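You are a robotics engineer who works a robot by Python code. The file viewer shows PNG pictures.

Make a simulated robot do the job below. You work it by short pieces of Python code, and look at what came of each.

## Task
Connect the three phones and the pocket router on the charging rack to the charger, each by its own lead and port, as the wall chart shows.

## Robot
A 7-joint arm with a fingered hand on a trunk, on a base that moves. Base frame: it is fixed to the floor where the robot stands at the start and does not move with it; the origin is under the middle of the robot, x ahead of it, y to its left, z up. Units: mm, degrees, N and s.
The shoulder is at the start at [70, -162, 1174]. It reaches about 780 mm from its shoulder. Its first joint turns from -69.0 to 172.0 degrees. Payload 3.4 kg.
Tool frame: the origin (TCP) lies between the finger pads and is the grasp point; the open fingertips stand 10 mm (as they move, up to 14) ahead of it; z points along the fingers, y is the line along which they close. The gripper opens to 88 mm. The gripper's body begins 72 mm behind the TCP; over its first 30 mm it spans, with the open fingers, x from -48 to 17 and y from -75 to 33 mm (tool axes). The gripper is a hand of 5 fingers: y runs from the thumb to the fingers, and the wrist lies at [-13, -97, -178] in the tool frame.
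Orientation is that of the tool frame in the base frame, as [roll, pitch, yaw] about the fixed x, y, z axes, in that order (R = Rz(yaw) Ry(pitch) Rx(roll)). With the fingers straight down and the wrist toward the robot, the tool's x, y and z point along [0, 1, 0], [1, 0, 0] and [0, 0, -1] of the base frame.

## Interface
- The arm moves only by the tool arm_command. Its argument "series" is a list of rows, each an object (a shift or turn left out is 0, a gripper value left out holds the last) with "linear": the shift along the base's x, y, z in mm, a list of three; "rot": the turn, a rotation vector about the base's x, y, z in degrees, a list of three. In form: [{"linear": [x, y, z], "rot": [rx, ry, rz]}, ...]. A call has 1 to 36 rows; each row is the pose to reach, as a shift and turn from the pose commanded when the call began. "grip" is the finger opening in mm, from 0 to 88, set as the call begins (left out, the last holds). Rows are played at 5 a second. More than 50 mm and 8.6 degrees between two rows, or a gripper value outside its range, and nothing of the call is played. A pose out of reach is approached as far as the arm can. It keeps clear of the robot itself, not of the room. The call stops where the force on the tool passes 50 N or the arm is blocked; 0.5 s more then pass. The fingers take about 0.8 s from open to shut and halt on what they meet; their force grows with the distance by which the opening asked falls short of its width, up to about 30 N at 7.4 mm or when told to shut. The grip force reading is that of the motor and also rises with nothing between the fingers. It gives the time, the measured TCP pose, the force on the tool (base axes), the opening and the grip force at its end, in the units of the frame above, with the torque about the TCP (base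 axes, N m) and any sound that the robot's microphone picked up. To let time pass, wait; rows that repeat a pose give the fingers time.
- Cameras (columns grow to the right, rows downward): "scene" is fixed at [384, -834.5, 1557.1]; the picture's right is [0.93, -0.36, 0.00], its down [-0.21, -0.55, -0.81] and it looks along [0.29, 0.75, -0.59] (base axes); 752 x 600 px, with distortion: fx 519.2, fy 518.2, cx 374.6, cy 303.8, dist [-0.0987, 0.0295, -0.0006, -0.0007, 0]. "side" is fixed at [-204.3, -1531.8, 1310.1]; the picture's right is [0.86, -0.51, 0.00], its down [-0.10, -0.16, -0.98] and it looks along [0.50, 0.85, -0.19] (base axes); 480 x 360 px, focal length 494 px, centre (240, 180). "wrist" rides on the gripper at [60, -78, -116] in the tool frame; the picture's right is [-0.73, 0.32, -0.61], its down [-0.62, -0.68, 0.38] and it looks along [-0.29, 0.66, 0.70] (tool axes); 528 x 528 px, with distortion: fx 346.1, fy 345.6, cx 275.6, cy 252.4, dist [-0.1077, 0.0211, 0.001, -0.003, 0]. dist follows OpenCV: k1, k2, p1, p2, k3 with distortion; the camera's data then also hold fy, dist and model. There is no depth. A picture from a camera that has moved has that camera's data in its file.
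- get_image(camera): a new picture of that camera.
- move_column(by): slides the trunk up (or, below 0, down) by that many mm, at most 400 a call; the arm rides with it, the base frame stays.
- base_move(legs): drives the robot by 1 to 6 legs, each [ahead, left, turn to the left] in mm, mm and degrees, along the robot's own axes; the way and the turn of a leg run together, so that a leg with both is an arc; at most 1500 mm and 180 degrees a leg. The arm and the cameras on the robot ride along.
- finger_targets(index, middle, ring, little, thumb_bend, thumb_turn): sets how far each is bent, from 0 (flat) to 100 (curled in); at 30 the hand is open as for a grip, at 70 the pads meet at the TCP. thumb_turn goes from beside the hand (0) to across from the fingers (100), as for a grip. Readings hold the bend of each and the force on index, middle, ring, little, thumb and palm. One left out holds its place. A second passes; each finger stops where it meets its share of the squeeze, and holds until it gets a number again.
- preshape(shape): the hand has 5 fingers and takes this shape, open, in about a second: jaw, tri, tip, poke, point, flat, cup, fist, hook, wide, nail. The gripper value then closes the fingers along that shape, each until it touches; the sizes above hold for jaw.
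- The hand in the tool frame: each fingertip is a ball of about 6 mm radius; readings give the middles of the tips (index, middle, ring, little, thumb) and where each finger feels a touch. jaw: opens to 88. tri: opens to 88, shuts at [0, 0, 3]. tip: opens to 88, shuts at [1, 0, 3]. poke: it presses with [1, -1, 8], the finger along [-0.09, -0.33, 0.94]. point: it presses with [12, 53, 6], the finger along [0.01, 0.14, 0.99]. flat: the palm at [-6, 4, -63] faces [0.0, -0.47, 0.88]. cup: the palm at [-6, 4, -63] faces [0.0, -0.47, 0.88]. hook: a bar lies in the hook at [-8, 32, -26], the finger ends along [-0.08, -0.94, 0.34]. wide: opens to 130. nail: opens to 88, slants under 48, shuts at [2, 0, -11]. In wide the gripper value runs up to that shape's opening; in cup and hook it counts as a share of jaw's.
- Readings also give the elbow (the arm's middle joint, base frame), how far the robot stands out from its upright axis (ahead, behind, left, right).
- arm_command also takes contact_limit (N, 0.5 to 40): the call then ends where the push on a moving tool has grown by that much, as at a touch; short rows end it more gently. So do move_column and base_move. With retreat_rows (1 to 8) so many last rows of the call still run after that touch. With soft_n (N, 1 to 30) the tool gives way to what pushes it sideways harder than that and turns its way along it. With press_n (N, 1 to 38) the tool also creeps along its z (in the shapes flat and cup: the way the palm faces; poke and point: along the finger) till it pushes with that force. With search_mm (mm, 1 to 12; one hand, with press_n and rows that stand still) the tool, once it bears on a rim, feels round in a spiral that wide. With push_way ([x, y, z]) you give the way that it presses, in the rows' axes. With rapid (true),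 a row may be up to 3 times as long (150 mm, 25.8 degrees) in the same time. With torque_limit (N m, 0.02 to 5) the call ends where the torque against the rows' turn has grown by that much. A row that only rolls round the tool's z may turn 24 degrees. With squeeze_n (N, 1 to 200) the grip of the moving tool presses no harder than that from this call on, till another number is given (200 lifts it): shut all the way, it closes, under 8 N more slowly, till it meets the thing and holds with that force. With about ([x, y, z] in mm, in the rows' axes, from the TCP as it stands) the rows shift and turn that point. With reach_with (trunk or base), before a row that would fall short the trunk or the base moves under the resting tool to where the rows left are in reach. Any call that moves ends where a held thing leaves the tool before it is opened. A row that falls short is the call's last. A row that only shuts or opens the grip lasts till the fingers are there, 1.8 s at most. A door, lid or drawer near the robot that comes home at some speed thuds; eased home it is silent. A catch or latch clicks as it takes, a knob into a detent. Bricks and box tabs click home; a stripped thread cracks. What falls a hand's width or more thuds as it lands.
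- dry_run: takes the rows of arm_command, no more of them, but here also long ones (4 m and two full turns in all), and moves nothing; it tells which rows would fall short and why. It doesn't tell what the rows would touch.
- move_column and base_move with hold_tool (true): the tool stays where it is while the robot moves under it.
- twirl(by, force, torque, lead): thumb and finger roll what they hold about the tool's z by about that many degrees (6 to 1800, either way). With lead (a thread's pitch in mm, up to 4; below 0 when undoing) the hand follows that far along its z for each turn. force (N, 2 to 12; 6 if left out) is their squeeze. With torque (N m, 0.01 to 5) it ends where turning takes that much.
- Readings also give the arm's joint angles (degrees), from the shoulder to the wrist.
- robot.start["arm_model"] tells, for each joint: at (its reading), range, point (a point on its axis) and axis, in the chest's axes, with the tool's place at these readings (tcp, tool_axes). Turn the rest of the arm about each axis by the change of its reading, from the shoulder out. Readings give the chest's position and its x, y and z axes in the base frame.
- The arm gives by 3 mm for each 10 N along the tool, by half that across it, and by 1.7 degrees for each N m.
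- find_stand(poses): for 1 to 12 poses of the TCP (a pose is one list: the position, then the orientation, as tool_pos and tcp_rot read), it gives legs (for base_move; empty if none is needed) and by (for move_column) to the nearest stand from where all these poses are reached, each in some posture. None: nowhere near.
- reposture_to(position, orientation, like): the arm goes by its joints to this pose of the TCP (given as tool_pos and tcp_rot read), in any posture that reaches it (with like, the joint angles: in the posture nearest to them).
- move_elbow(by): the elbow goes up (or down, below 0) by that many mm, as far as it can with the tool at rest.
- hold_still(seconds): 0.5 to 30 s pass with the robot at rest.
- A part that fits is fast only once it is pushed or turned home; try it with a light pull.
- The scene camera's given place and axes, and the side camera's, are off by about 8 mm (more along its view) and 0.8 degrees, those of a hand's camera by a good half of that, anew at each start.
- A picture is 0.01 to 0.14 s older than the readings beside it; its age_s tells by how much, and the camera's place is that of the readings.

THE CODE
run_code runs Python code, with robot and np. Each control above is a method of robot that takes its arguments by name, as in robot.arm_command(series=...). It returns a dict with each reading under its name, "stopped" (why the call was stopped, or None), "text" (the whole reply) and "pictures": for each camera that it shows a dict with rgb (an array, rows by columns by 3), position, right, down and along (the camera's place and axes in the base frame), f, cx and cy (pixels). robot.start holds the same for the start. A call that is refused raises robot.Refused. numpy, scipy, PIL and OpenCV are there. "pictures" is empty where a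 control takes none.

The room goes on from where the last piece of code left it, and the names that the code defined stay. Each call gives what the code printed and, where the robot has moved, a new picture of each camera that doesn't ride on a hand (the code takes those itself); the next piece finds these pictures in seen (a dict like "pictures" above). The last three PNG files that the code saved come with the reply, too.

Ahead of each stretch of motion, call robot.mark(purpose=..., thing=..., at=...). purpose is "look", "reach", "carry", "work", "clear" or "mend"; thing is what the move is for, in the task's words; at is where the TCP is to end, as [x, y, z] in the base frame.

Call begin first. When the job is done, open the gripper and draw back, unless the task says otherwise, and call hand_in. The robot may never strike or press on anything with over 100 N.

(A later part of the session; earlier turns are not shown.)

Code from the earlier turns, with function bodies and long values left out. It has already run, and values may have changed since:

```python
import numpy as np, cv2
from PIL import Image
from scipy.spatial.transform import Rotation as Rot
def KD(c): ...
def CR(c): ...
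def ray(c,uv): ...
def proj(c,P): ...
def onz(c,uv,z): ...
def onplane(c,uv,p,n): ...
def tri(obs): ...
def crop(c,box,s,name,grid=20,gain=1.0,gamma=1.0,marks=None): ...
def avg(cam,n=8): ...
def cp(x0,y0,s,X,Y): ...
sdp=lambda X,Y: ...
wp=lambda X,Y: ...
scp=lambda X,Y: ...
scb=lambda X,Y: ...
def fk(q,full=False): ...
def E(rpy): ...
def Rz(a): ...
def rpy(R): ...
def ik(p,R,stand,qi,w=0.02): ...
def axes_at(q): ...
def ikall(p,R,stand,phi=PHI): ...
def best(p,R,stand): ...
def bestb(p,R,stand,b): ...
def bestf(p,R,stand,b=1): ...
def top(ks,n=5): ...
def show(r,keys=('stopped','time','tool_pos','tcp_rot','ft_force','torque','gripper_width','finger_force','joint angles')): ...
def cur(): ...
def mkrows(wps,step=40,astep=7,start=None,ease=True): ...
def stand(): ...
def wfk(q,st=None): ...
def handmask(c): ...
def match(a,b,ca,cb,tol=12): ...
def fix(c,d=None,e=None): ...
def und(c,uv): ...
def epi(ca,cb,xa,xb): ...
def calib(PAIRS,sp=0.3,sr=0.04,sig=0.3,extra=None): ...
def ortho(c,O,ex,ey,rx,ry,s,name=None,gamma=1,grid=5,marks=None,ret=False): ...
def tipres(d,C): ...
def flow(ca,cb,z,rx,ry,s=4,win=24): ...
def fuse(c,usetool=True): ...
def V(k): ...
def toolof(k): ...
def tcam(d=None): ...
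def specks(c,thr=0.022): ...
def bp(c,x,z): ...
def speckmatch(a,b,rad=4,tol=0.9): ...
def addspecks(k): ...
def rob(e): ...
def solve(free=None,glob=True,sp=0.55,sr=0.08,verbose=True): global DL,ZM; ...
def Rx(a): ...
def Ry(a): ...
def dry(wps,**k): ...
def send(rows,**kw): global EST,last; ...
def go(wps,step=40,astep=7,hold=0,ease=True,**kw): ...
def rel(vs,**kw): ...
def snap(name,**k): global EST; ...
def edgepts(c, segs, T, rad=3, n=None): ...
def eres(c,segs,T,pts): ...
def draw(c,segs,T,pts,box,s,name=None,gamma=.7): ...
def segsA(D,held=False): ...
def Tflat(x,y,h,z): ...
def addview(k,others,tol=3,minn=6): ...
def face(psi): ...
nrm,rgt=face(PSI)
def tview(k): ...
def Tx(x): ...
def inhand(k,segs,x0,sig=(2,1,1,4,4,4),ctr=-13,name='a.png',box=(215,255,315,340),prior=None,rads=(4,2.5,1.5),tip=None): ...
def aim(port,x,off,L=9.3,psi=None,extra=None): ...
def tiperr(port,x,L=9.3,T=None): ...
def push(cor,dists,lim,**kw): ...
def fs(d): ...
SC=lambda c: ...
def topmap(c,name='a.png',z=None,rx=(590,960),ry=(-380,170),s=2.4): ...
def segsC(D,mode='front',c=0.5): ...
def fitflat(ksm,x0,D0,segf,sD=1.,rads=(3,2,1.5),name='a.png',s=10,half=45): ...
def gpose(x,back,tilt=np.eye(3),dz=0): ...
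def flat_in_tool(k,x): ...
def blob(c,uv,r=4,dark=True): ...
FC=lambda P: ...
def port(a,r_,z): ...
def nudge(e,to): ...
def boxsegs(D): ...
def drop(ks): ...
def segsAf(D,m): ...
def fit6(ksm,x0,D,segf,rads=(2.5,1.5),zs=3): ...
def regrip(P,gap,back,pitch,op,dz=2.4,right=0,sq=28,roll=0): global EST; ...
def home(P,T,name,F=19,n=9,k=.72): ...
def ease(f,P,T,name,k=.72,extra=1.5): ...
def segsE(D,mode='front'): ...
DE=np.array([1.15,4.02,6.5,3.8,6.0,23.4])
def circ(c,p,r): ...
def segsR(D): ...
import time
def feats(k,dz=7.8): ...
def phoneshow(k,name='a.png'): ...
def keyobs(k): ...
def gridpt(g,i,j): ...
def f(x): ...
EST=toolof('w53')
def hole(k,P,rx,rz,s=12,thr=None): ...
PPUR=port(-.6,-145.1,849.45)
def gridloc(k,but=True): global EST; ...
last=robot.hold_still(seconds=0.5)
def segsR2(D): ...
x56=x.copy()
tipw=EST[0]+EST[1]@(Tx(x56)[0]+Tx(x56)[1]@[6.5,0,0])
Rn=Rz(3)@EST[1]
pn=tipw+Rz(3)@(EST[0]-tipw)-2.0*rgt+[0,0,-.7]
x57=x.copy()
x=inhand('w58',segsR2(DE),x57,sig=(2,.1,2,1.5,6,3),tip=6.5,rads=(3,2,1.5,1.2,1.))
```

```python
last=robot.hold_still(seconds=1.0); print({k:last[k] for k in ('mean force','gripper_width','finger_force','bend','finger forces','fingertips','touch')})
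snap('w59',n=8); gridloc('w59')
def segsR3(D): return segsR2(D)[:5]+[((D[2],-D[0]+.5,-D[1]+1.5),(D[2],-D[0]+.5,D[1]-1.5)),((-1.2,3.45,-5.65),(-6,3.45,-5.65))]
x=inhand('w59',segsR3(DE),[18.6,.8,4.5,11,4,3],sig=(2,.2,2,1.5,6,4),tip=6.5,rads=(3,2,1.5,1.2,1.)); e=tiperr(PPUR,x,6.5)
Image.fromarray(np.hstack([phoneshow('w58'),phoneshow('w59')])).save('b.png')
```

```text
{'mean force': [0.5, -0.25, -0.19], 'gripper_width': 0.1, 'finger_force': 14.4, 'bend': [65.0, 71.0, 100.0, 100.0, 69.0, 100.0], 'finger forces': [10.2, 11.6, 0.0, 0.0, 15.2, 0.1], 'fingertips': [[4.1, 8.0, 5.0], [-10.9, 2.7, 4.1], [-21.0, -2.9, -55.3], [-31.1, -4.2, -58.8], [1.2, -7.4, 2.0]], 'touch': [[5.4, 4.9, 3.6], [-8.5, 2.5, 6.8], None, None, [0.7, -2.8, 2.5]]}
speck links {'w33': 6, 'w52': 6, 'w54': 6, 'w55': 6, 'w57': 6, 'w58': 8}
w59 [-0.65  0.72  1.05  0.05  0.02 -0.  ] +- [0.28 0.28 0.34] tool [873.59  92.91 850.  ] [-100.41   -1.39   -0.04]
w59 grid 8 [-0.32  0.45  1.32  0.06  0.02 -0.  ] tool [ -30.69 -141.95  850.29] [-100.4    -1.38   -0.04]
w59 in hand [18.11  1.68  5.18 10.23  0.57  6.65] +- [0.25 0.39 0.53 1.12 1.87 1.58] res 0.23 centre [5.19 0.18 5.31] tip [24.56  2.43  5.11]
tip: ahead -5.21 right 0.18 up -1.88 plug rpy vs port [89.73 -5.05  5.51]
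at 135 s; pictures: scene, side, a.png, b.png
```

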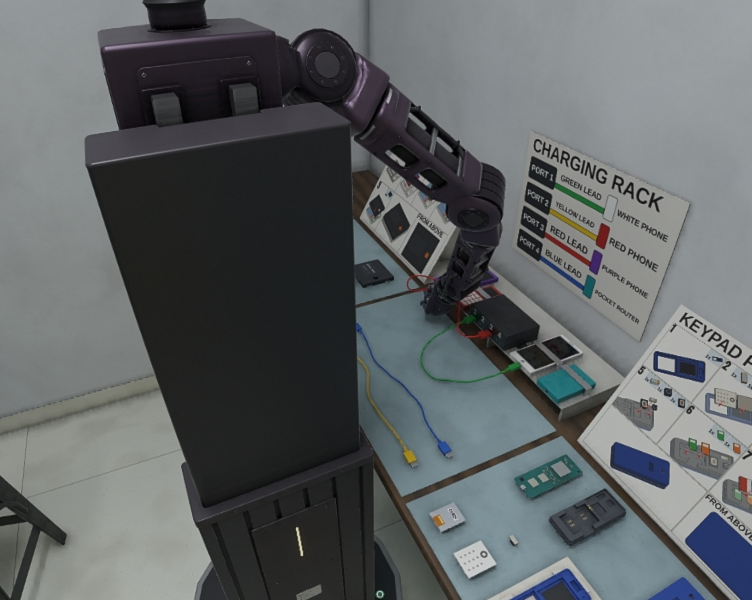

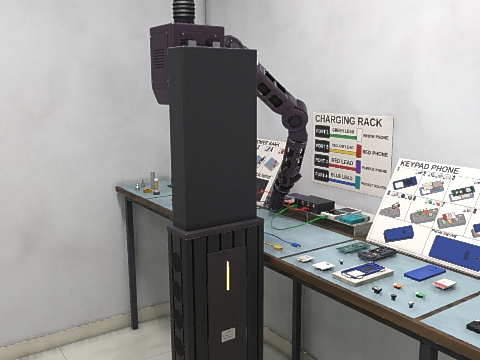

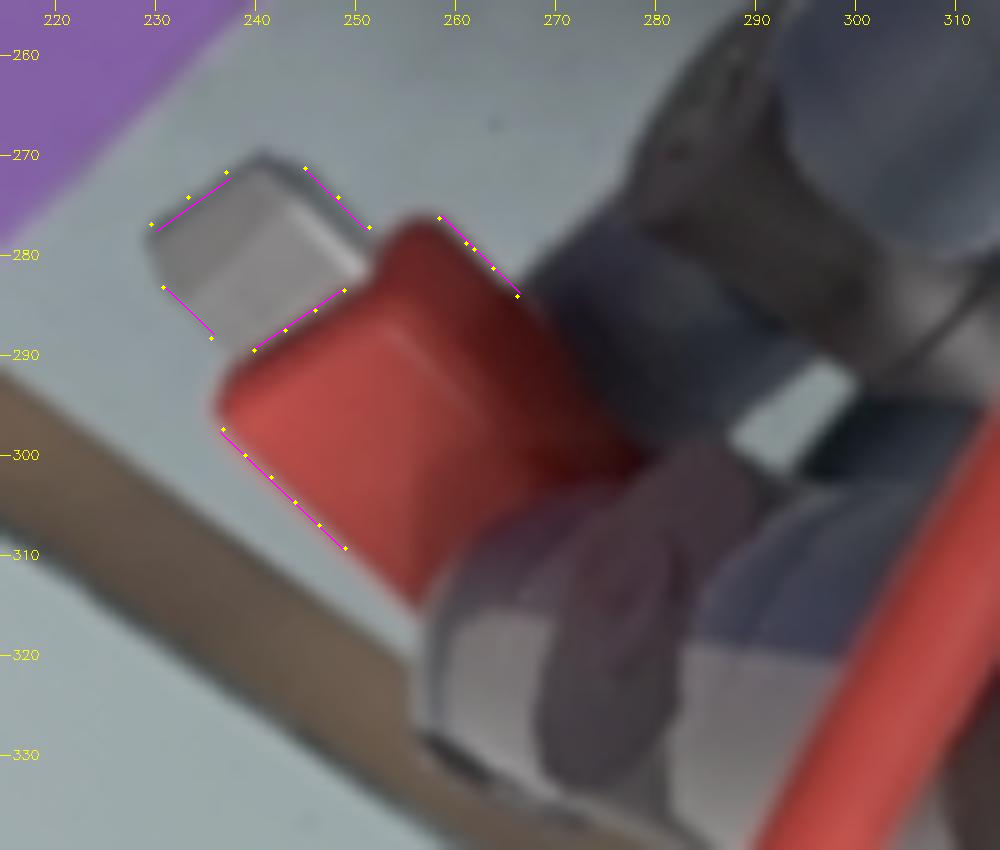

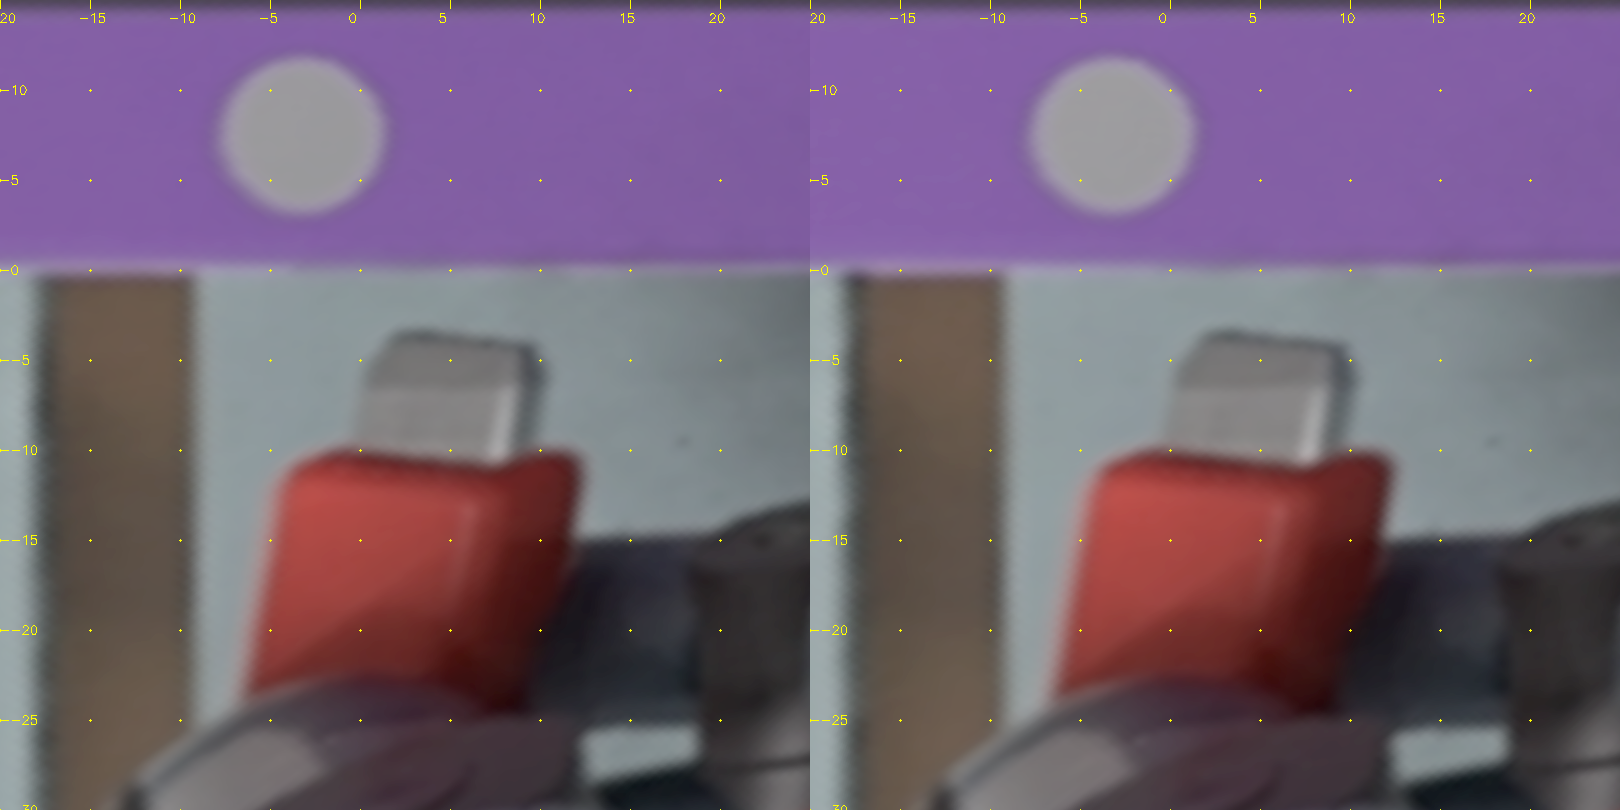

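```python
crop(V('w59'),(0,0,528,528),2,'a.png',gamma=.7)
ortho(V('w59'),PPUR+[0,0,-5],rgt,nrm,(-30,130),(-80,30),8,'b.png',gamma=.6,grid=10)
S=avg('scene',6); crop(S,(390,250,530,350),9,'c.png',gamma=.6)
```

```text
at 135 s; pictures: a.png, b.png, c.png
```

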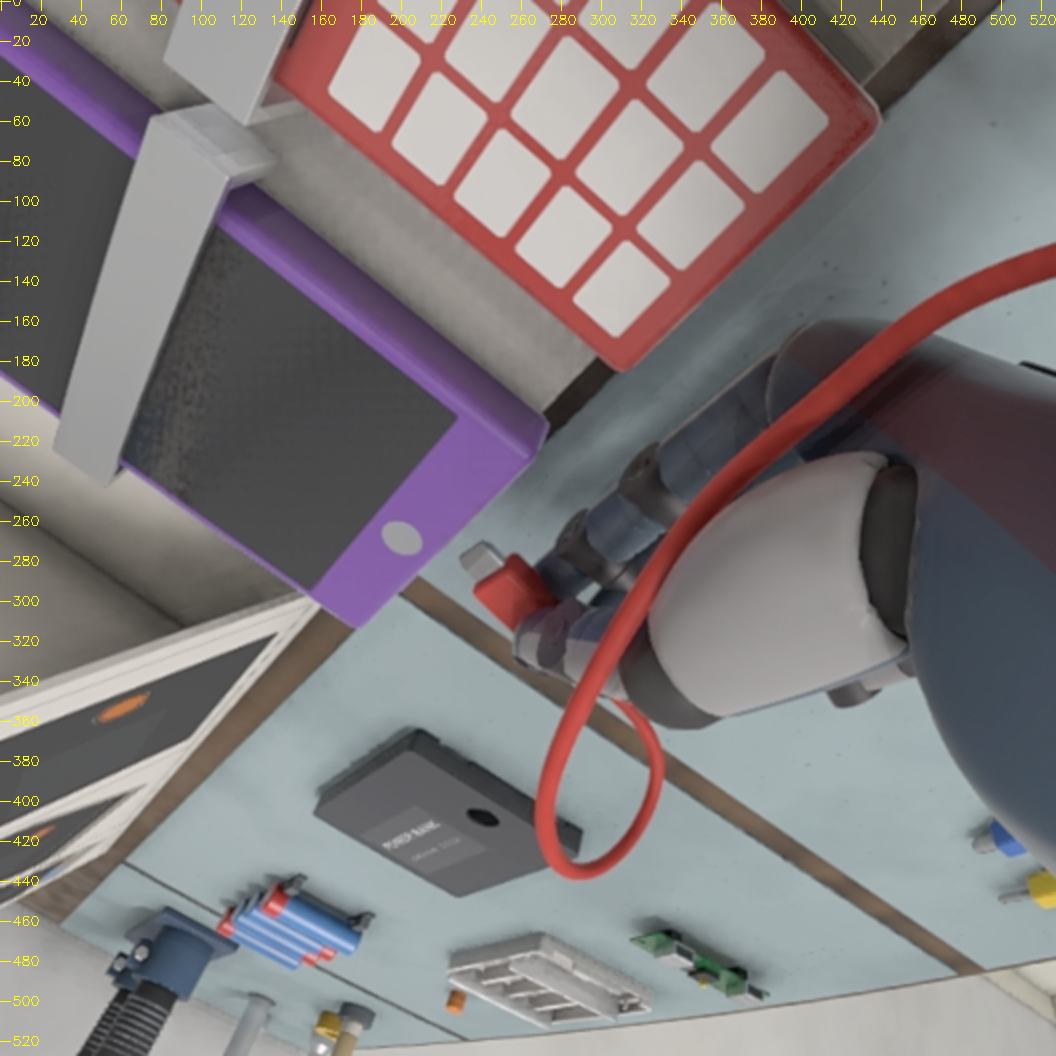

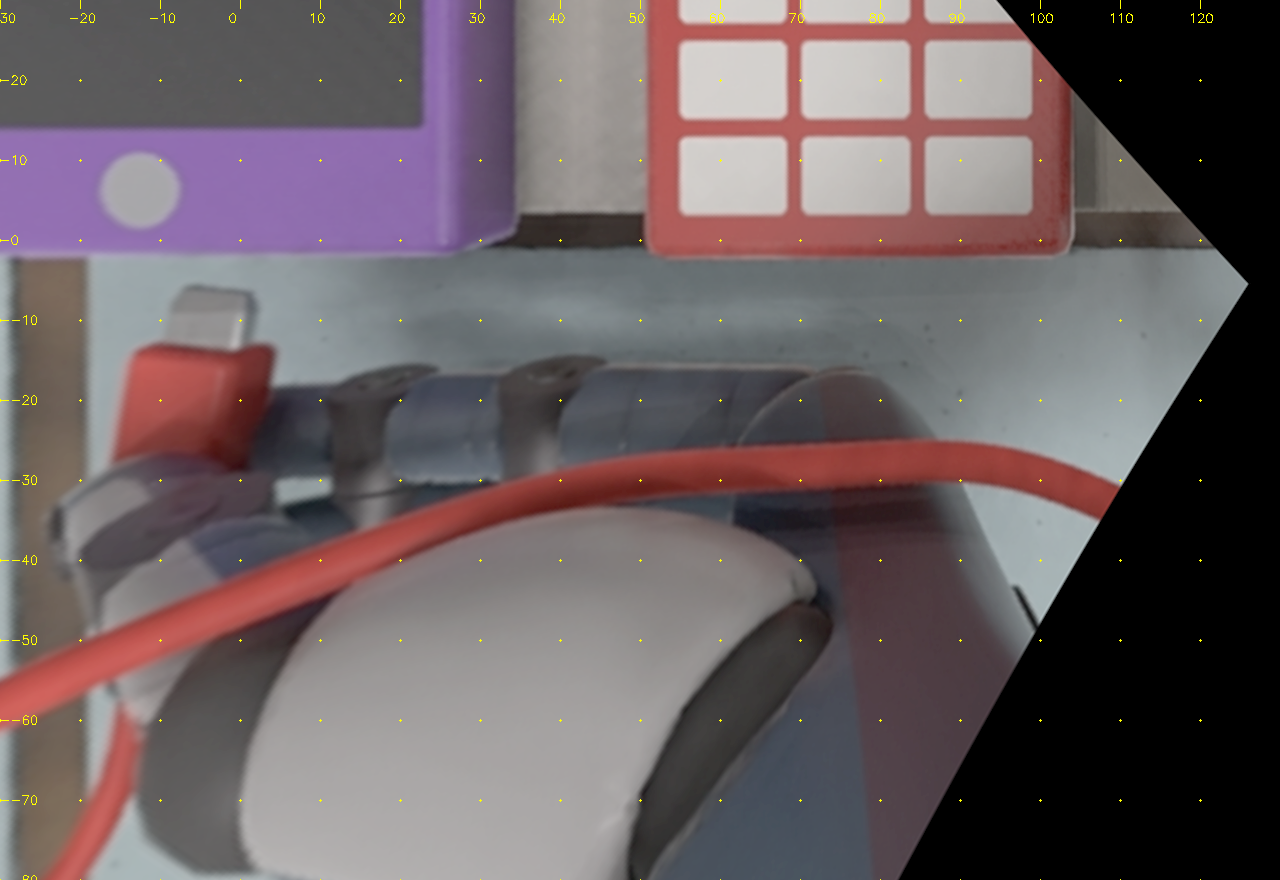

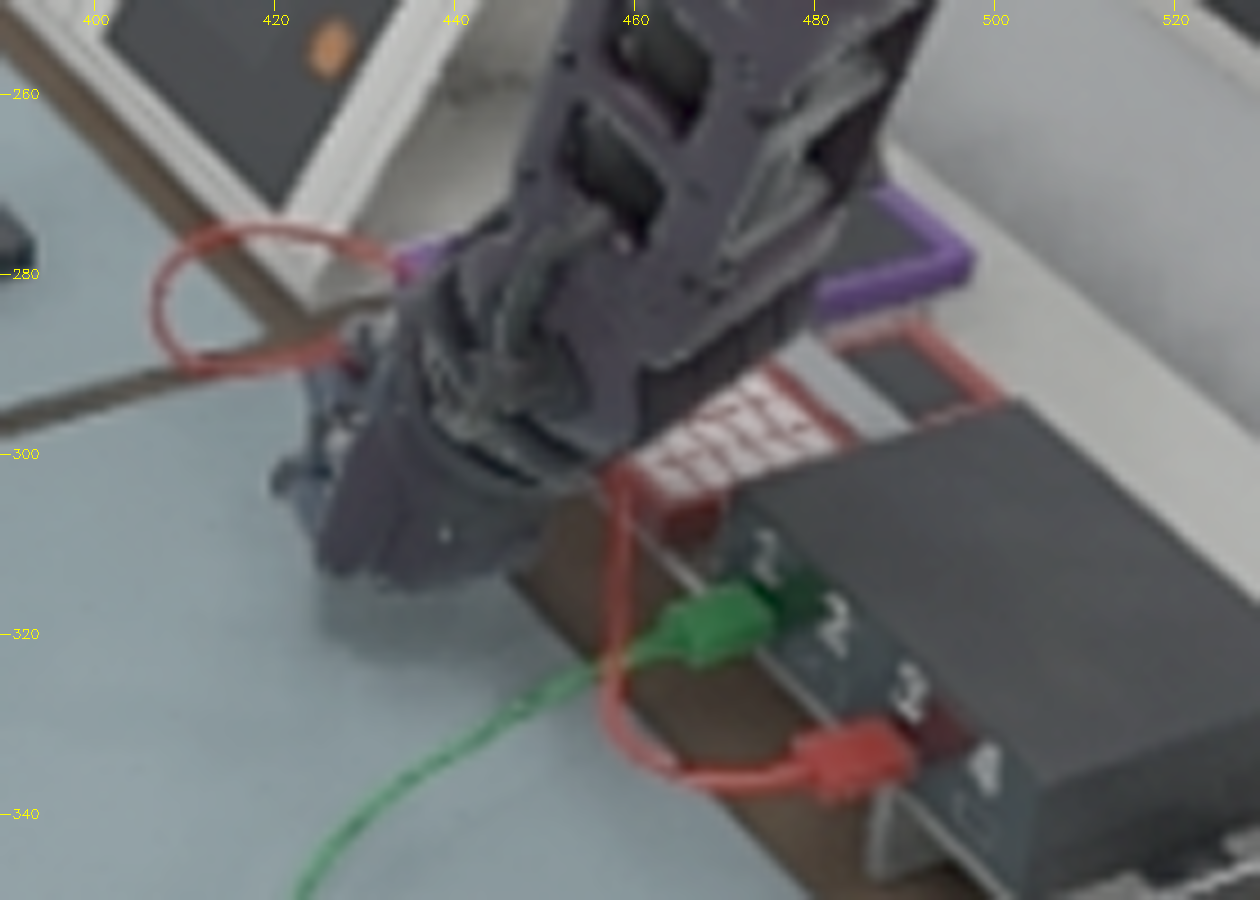

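```python
x59=inhand('w59',segsR3(DE),[17.9,2.15,5.9,11,.5,6.6],sig=(2,.1,2,1.5,6,2),tip=6.5,rads=(2,1.5,1.2,1.),name=None); tiperr(PPUR,x59,6.5)
def tipof(x,L,T=None): T=T or EST; return T[0]+T[1]@(Tx(x)[0]+Tx(x)[1]@[L,0,0])
dR=Rz(2)@Rot.from_rotvec(np.radians(3)*rgt).as_matrix()
pn=PPUR-2.5*nrm+dR@(EST[0]-tipof(x59,6.5)); Rn=dR@EST[1]; print(FC(pn),FC(EST[0]))
robot.mark(purpose='work',thing='red lead, small plug into purple phone',at=[float(v) for v in pn+9*nrm])
go([(pn,Rn)],step=1.5,astep=1.5,ease=False,hold=2)
print(last['fingertips'],last['finger forces'],last.get('touch'))
time.sleep(.3); snap('w60',n=8); gridloc('w60')
x=inhand('w60',segsR3(DE),x59,sig=(2,.1,2,1.5,6,2),tip=6.5,rads=(2,1.5,1.2,1.)); e=tiperr(PPUR,x,6.5)
Image.fromarray(np.hstack([phoneshow('w59'),phoneshow('w60')])).save('b.png')
```

```text
w59 in hand [17.79  2.23  5.94 10.77  0.41  6.92] +- [0.21 0.31 0.42 1.12 1.64 1.32] res 0.22 centre [4.89 0.66 6.03] tip [24.25  3.01  5.89]
tip: ahead -5.46 right -0.51 up -2.60 plug rpy vs port [90.28 -5.35  5.4 ]
[ -27.73 -140.58  851.6 ] [ -30.69 -141.95  850.29]
stopped: None | time: 136.3 | tool_pos: [876.7, 89.6, 850.6] | tcp_rot: [-100.4, -4.3, 2.0] | ft_force: [-0.3, -1.5, 0.7] | torque: [0.02, -0.03, -0.01] | gripper_width: 0.1 | finger_force: 13.7 | joint angles: [-24.7, 51.4, -25.8, 59.2, -139.4, -15.9, 15.8]
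    mean force : [-0.07, -0.03, -0.39]
    touch : [[5.0, 4.7, 3.1], [-7.7, 2.1, 5.4], None, None, [0.8, -3.1, 3.9]]
[[4.1, 8.0, 5.0], [-10.9, 2.7, 4.1], [-21.0, -2.9, -55.3], [-31.1, -4.2, -58.8], [1.2, -7.4, 2.0]] [10.2, 11.3, 0.1, 0.0, 15.2, 0.0] [[5.0, 4.7, 3.1], [-7.7, 2.1, 5.4], None, None, [0.8, -3.1, 3.9]]
speck links {'w2': 7, 'w52': 9, 'w53': 6, 'w54': 10, 'w55': 8, 'w56': 8, 'w57': 8, 'w58': 9, 'w59': 10}
w60 [ 0.62  0.96  1.06 -0.   -0.01 -0.03] +- [0.11 0.12 0.17] tool [876.7  91.7 852.1] [-100.51   -4.35    2.02]
w60 grid 10 [ 0.68  0.91  0.94  0.03 -0.02 -0.03] tool [ -27.9  -140.82  852.02] [-100.47   -4.36    2.02]
w60 in hand [17.84  2.27  5.95 10.67  0.3   7.07] +- [0.21 0.31 0.43 1.13 1.68 1.34] res 0.22 centre [4.94 0.67 6.02] tip [24.29  3.07  5.92]
tip: ahead -2.62 right -0.26 up 0.34 plug rpy vs port [90.2  -2.54  3.27]
at 136 s; pictures: scene, side, a.png, b.png
```

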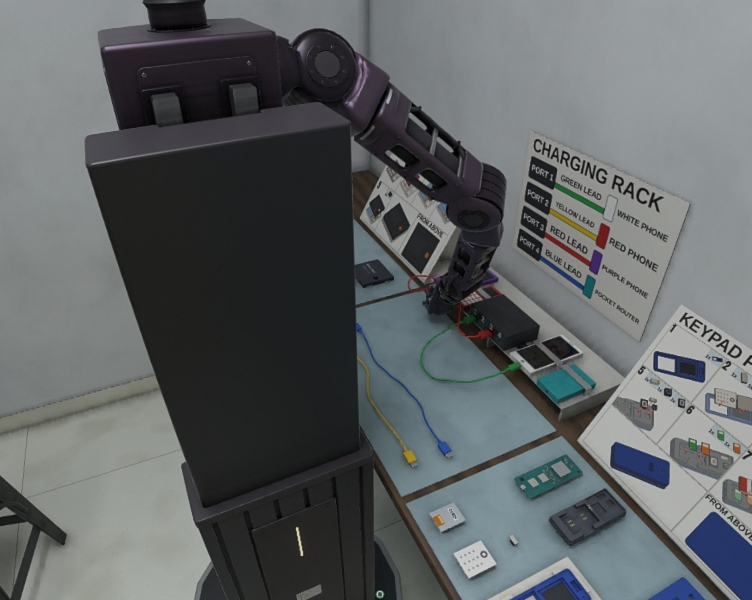

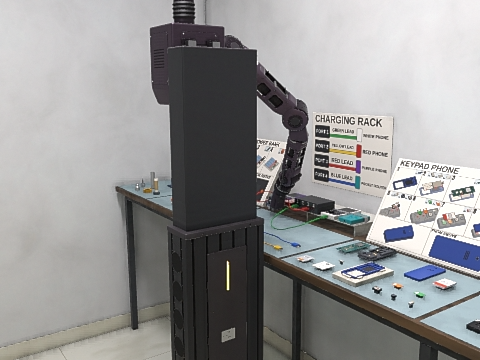

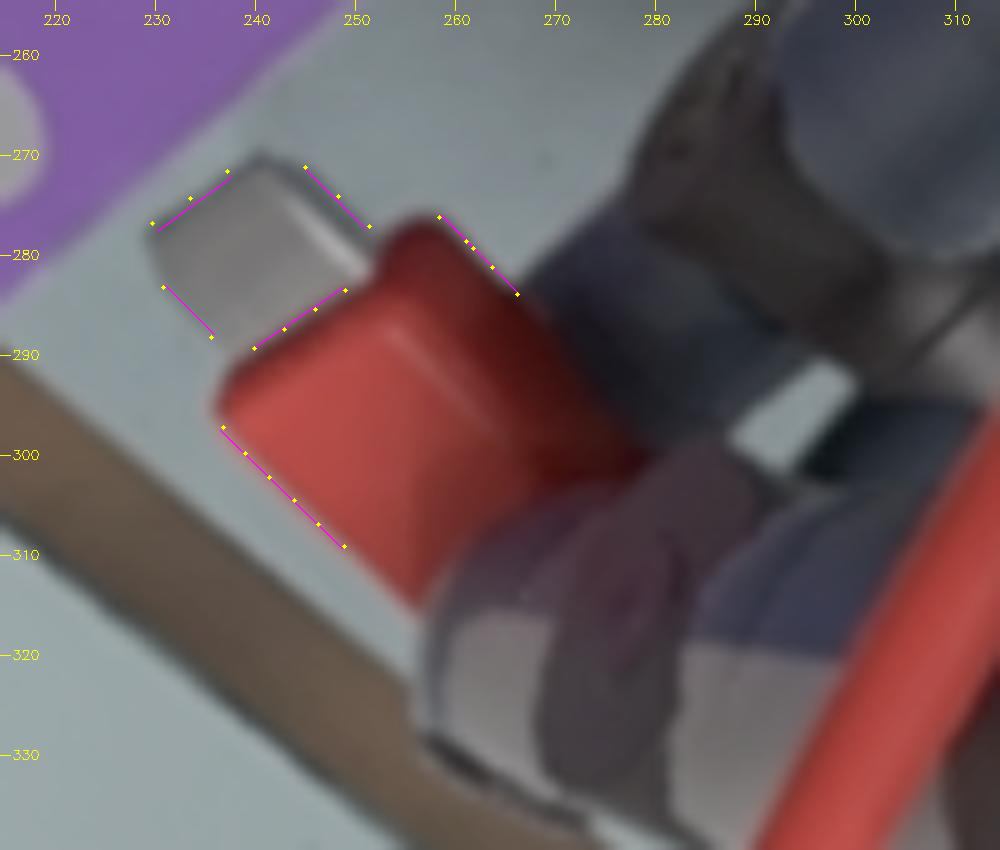

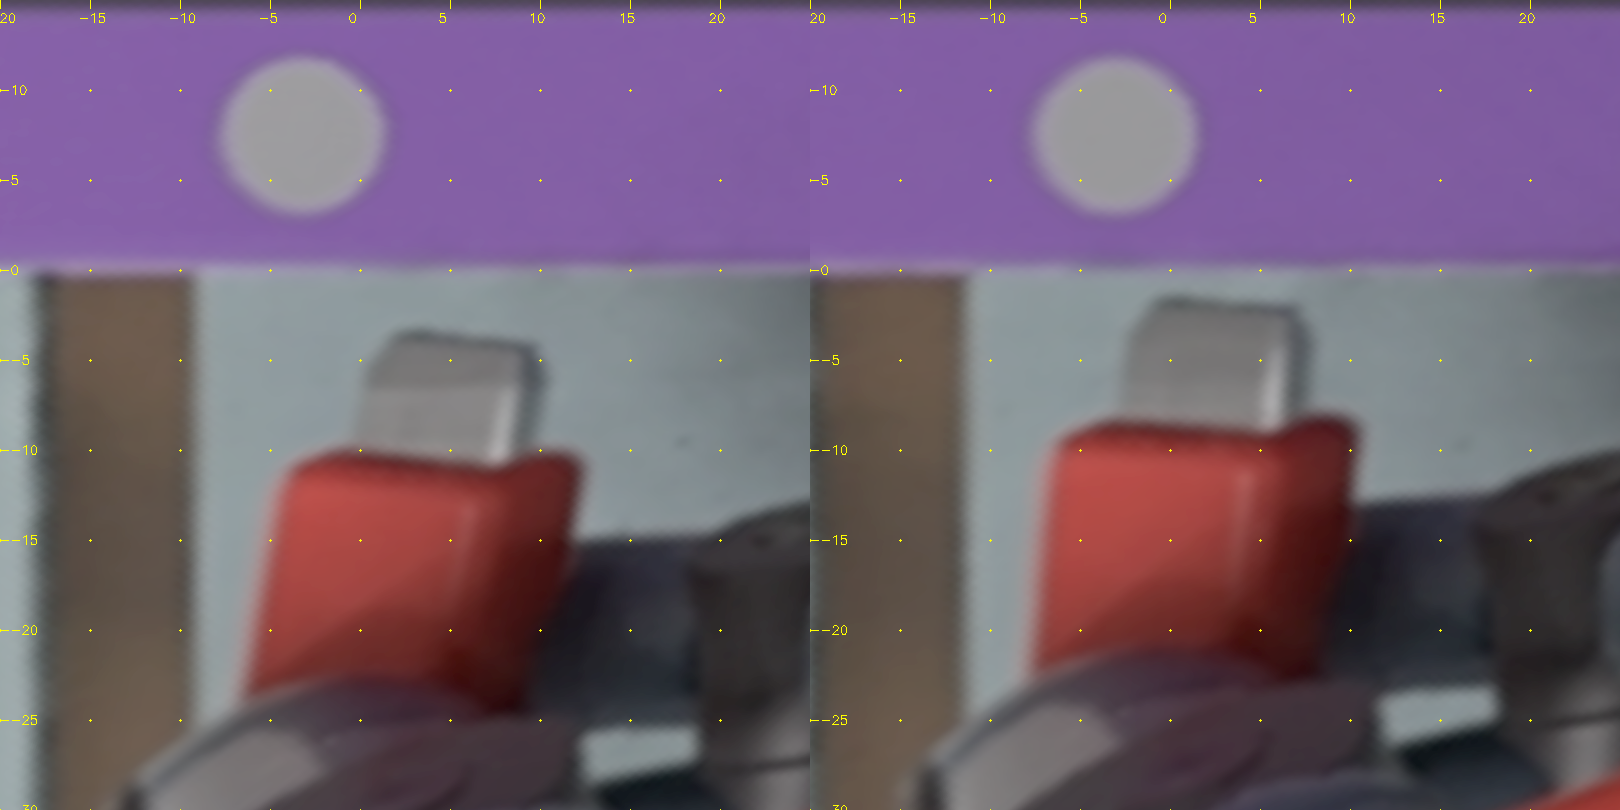

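```python
x60=x.copy()
rel([d*nrm+.1*rgt-[0,0,.1] for d in (1.2,2.2,3.0,3.8,4.6,4.6,4.6)])
print(last['fingertips'],last['finger forces'],last.get('touch'))
time.sleep(.3); snap('w61',n=8); gridloc('w61')
sg4=[s for i,s in enumerate(segsR3(DE)) if i!=5]
x=inhand('w61',sg4,x60,sig=(2,.1,2,1.5,6,2),tip=6.5,rads=(2,1.5,1.2,1.)); e=tiperr(PPUR,x,6.5)
Image.fromarray(np.hstack([phoneshow('w60'),phoneshow('w61')])).save('b.png')
```

```text
stopped: None | time: 137.9 | tool_pos: [878.9, 90.1, 848.6] | tcp_rot: [-100.6, -4.1, 2.1] | ft_force: [-6.1, -1.3, -2.9] | torque: [-0.01, 0.1, -0.02] | gripper_width: 0.1 | finger_force: 20.0 | joint angles: [-23.3, 51.8, -28.2, 57.5, -139.8, -17.1, 17.6]
    mean force : [-6.11, -1.23, -3.69]
    touch : [[9.8, 5.3, 3.7], [-4.4, 2.9, 7.0], None, None, [3.7, -3.0, 3.2]]
[[9.8, 7.6, 4.9], [-7.4, 3.6, 3.8], [-21.0, -2.9, -55.3], [-31.1, -4.2, -58.8], [3.2, -7.5, 1.9]] [14.8, 17.0, 0.0, 0.0, 20.9, 0.1] [[9.8, 5.3, 3.7], [-4.4, 2.9, 7.0], None, None, [3.7, -3.0, 3.2]]
speck links {'w2': 6, 'w3': 6, 'w52': 13, 'w53': 9, 'w54': 11, 'w55': 9, 'w56': 11, 'w57': 11, 'w58': 10, 'w59': 12, 'w60': 11}
w61 [-0.88  1.05  1.05 -0.02 -0.04 -0.02] +- [0.09 0.11 0.14] tool [878.47  91.65 850.11] [-100.63   -4.13    2.16]
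w61 grid 10 [-0.77  1.08  0.89  0.01  0.02 -0.01] tool [ -26.22 -140.72  850.06] [-100.6    -4.06    2.17]
w61 in hand [17.97  2.03  6.72 10.68  0.36  6.04] +- [0.21 0.33 0.44 1.18 1.66 1.4 ] res 0.11 centre [5.04 0.66 6.8 ] tip [24.44  2.72  6.68]
tip: ahead -0.81 right -1.02 up -1.55 plug rpy vs port [90.09 -1.8   3.  ]
at 138 s; pictures: scene, side, a.png, b.png
```

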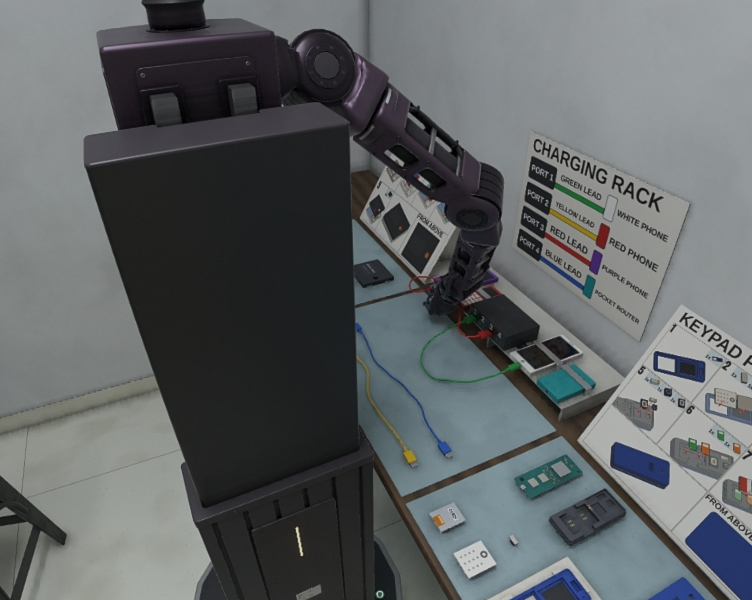

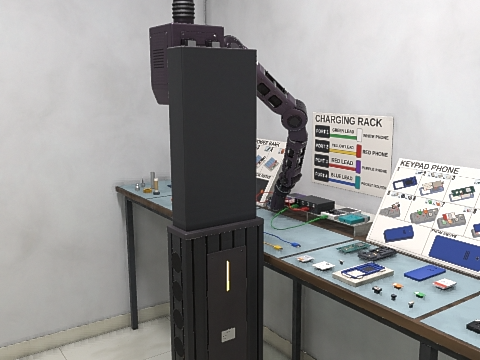

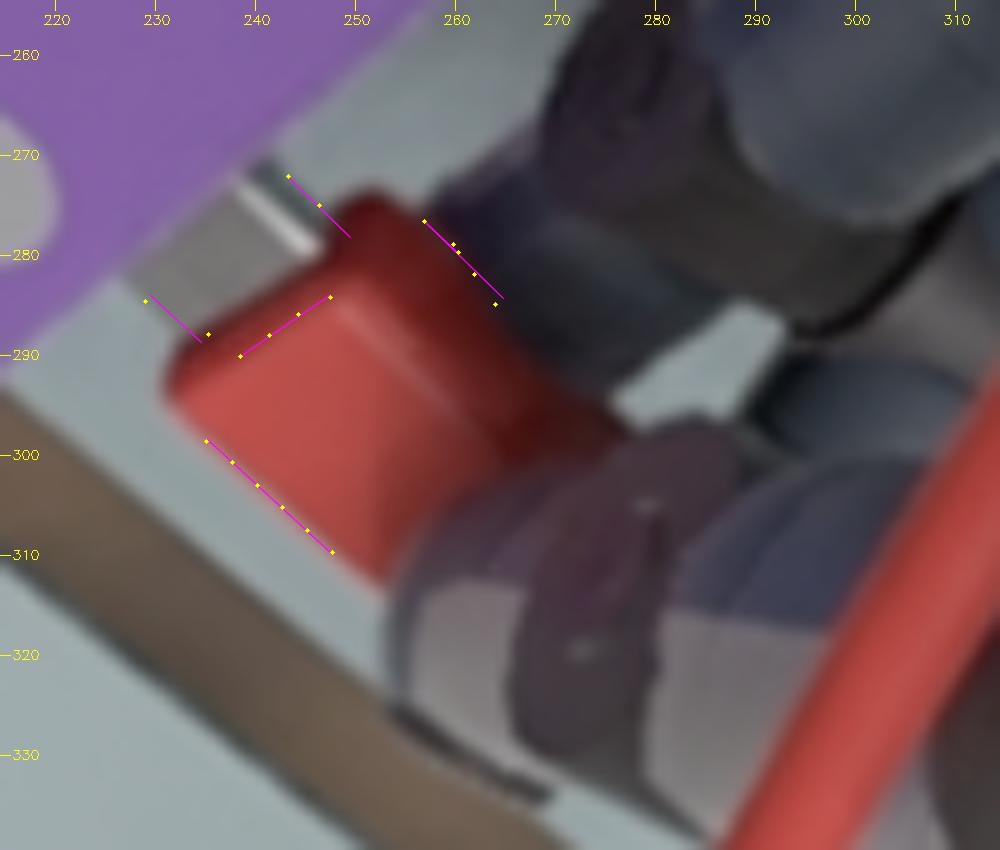

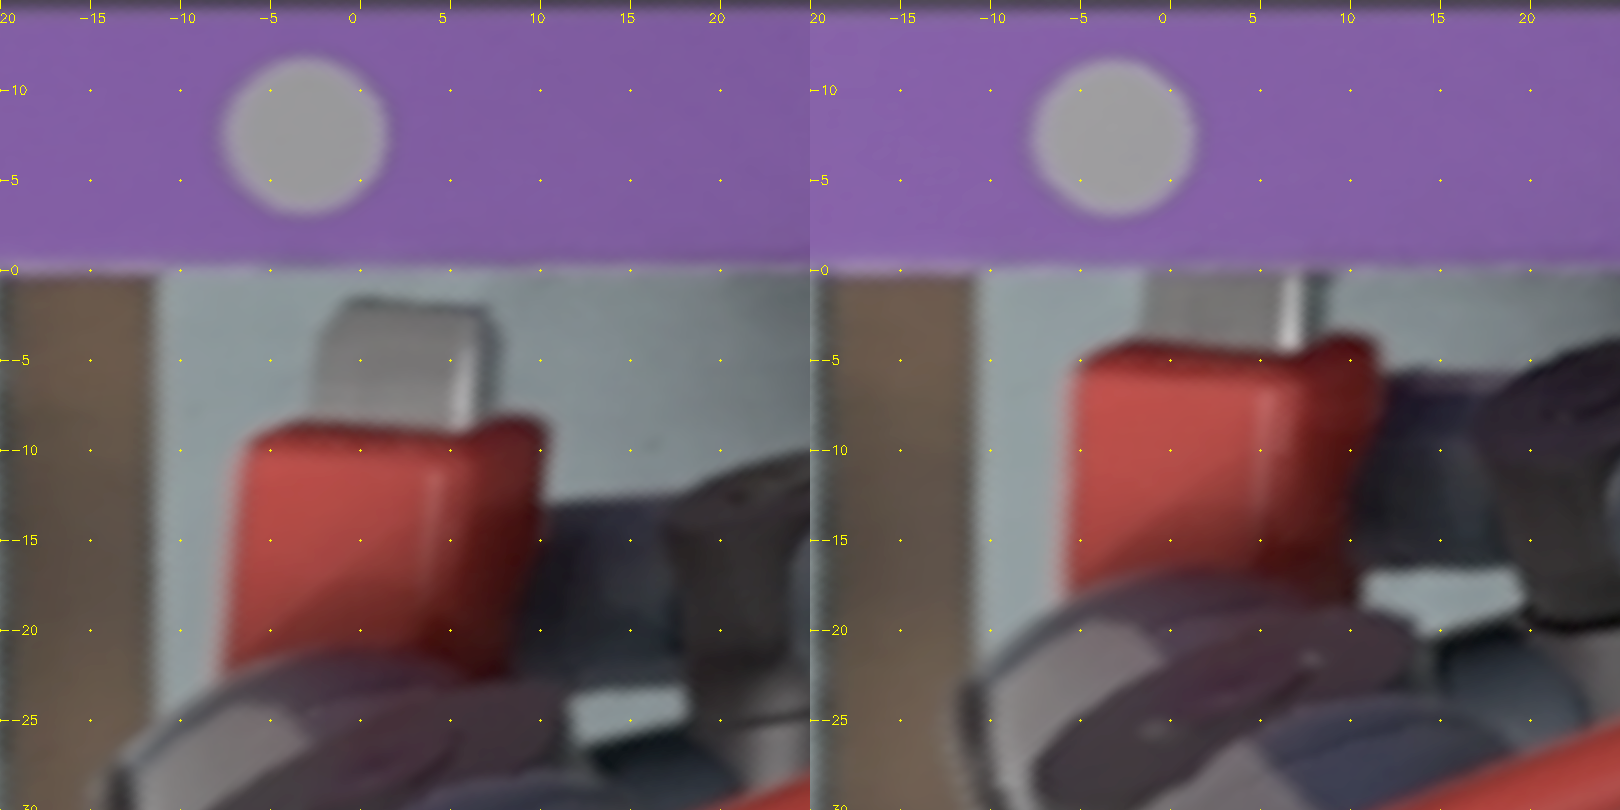

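```python
rel([d*nrm+r_*rgt-[0,0,z] for d,r_,z in ((.5,.2,.7),(1.3,.4,1.3),(2.3,.4,1.5),(3.3,.4,1.5),(4.3,.4,1.5),(4.3,.4,1.5),(4.3,.4,1.5))])
print(last['fingertips'],last['finger forces'],last.get('touch'))
time.sleep(.3); snap('w62',n=8); gridloc('w62')
Image.fromarray(np.hstack([phoneshow('w61'),phoneshow('w62')])).save('b.png')
```

```text
stopped: None | time: 139.4 | tool_pos: [879.7, 90.8, 846.2] | tcp_rot: [-100.6, -4.0, 2.5] | ft_force: [-11.7, -0.1, -3.5] | torque: [-0.03, 0.08, 0.02] | gripper_width: 0.1 | finger_force: 20.3 | joint angles: [-21.9, 52.0, -30.4, 55.6, -140.4, -18.6, 19.2]
    mean force : [-10.19, 0.03, -3.79]
    touch : [[9.5, 5.3, 2.4], [-4.0, 3.5, 7.1], None, None, [3.1, -2.7, 3.6]]
[[9.1, 6.8, 4.1], [-7.4, 3.6, 3.8], [-21.0, -2.9, -55.3], [-31.1, -4.2, -58.8], [2.2, -6.8, 1.8]] [13.8, 20.6, 0.0, 0.0, 20.7, 0.0] [[9.5, 5.3, 2.4], [-4.0, 3.5, 7.1], None, None, [3.1, -2.7, 3.6]]
speck links {'w3': 6, 'w33': 6, 'w52': 8, 'w53': 10, 'w54': 10, 'w55': 8, 'w56': 9, 'w57': 9, 'w58': 8, 'w59': 8, 'w60': 9, 'w61': 10}
w62 [-0.37  0.98  0.87  0.    0.02  0.  ] +- [0.19 0.18 0.24] tool [880.04  92.34 848.3 ] [-100.61   -4.03    2.48]
w62 grid 11 [-0.26  0.47  1.13  0.03  0.02 -0.06] tool [ -24.39 -140.82  848.6 ] [-100.59   -4.04    2.41]
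at 139 s; pictures: scene, side, b.png
```

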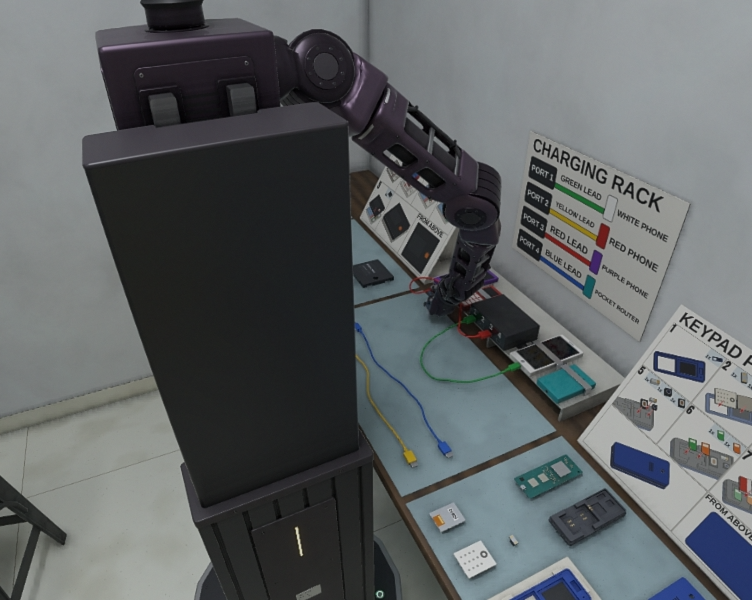

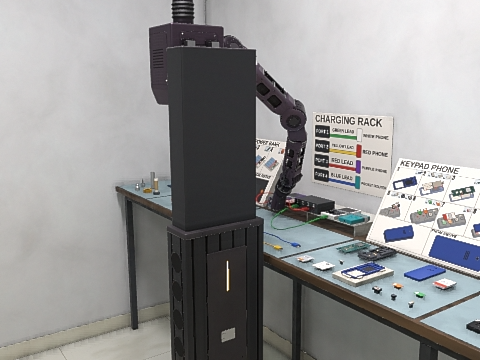

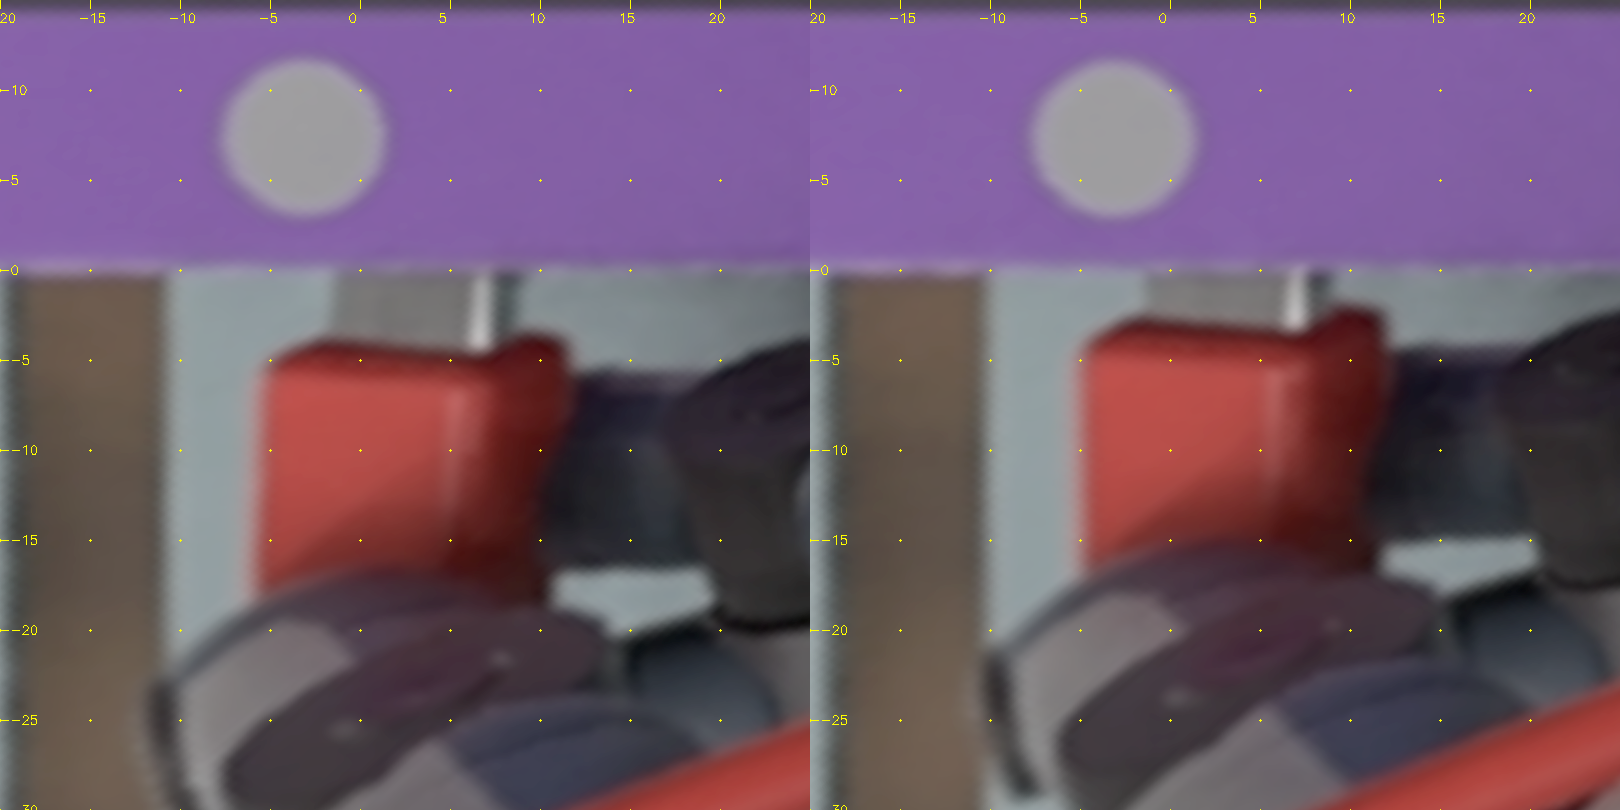

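```python
ortho(V('w62'),PPUR+[0,0,-5],rgt,nrm,(-30,130),(-60,20),8,'b.png',gamma=.6,grid=10)
x=inhand('w62',sg4,[19.7,1.3,6.7,11,0,1.5],sig=(2,.1,2,1.5,6,3),tip=6.5,rads=(2,1.5,1.2,1.)); e=tiperr(PPUR,x,6.5)
```

```text
w62 in hand [19.48  0.89  6.21 12.05  3.23 -0.25] +- [0.24 0.37 0.5  1.13 1.87 1.61] res 0.07 centre [6.5  0.95 6.94] tip [25.97  0.86  5.84]
tip: ahead 2.37 right -0.72 up -0.94 plug rpy vs port [91.71  4.87  4.42]
at 139 s; pictures: b.png, a.png
```

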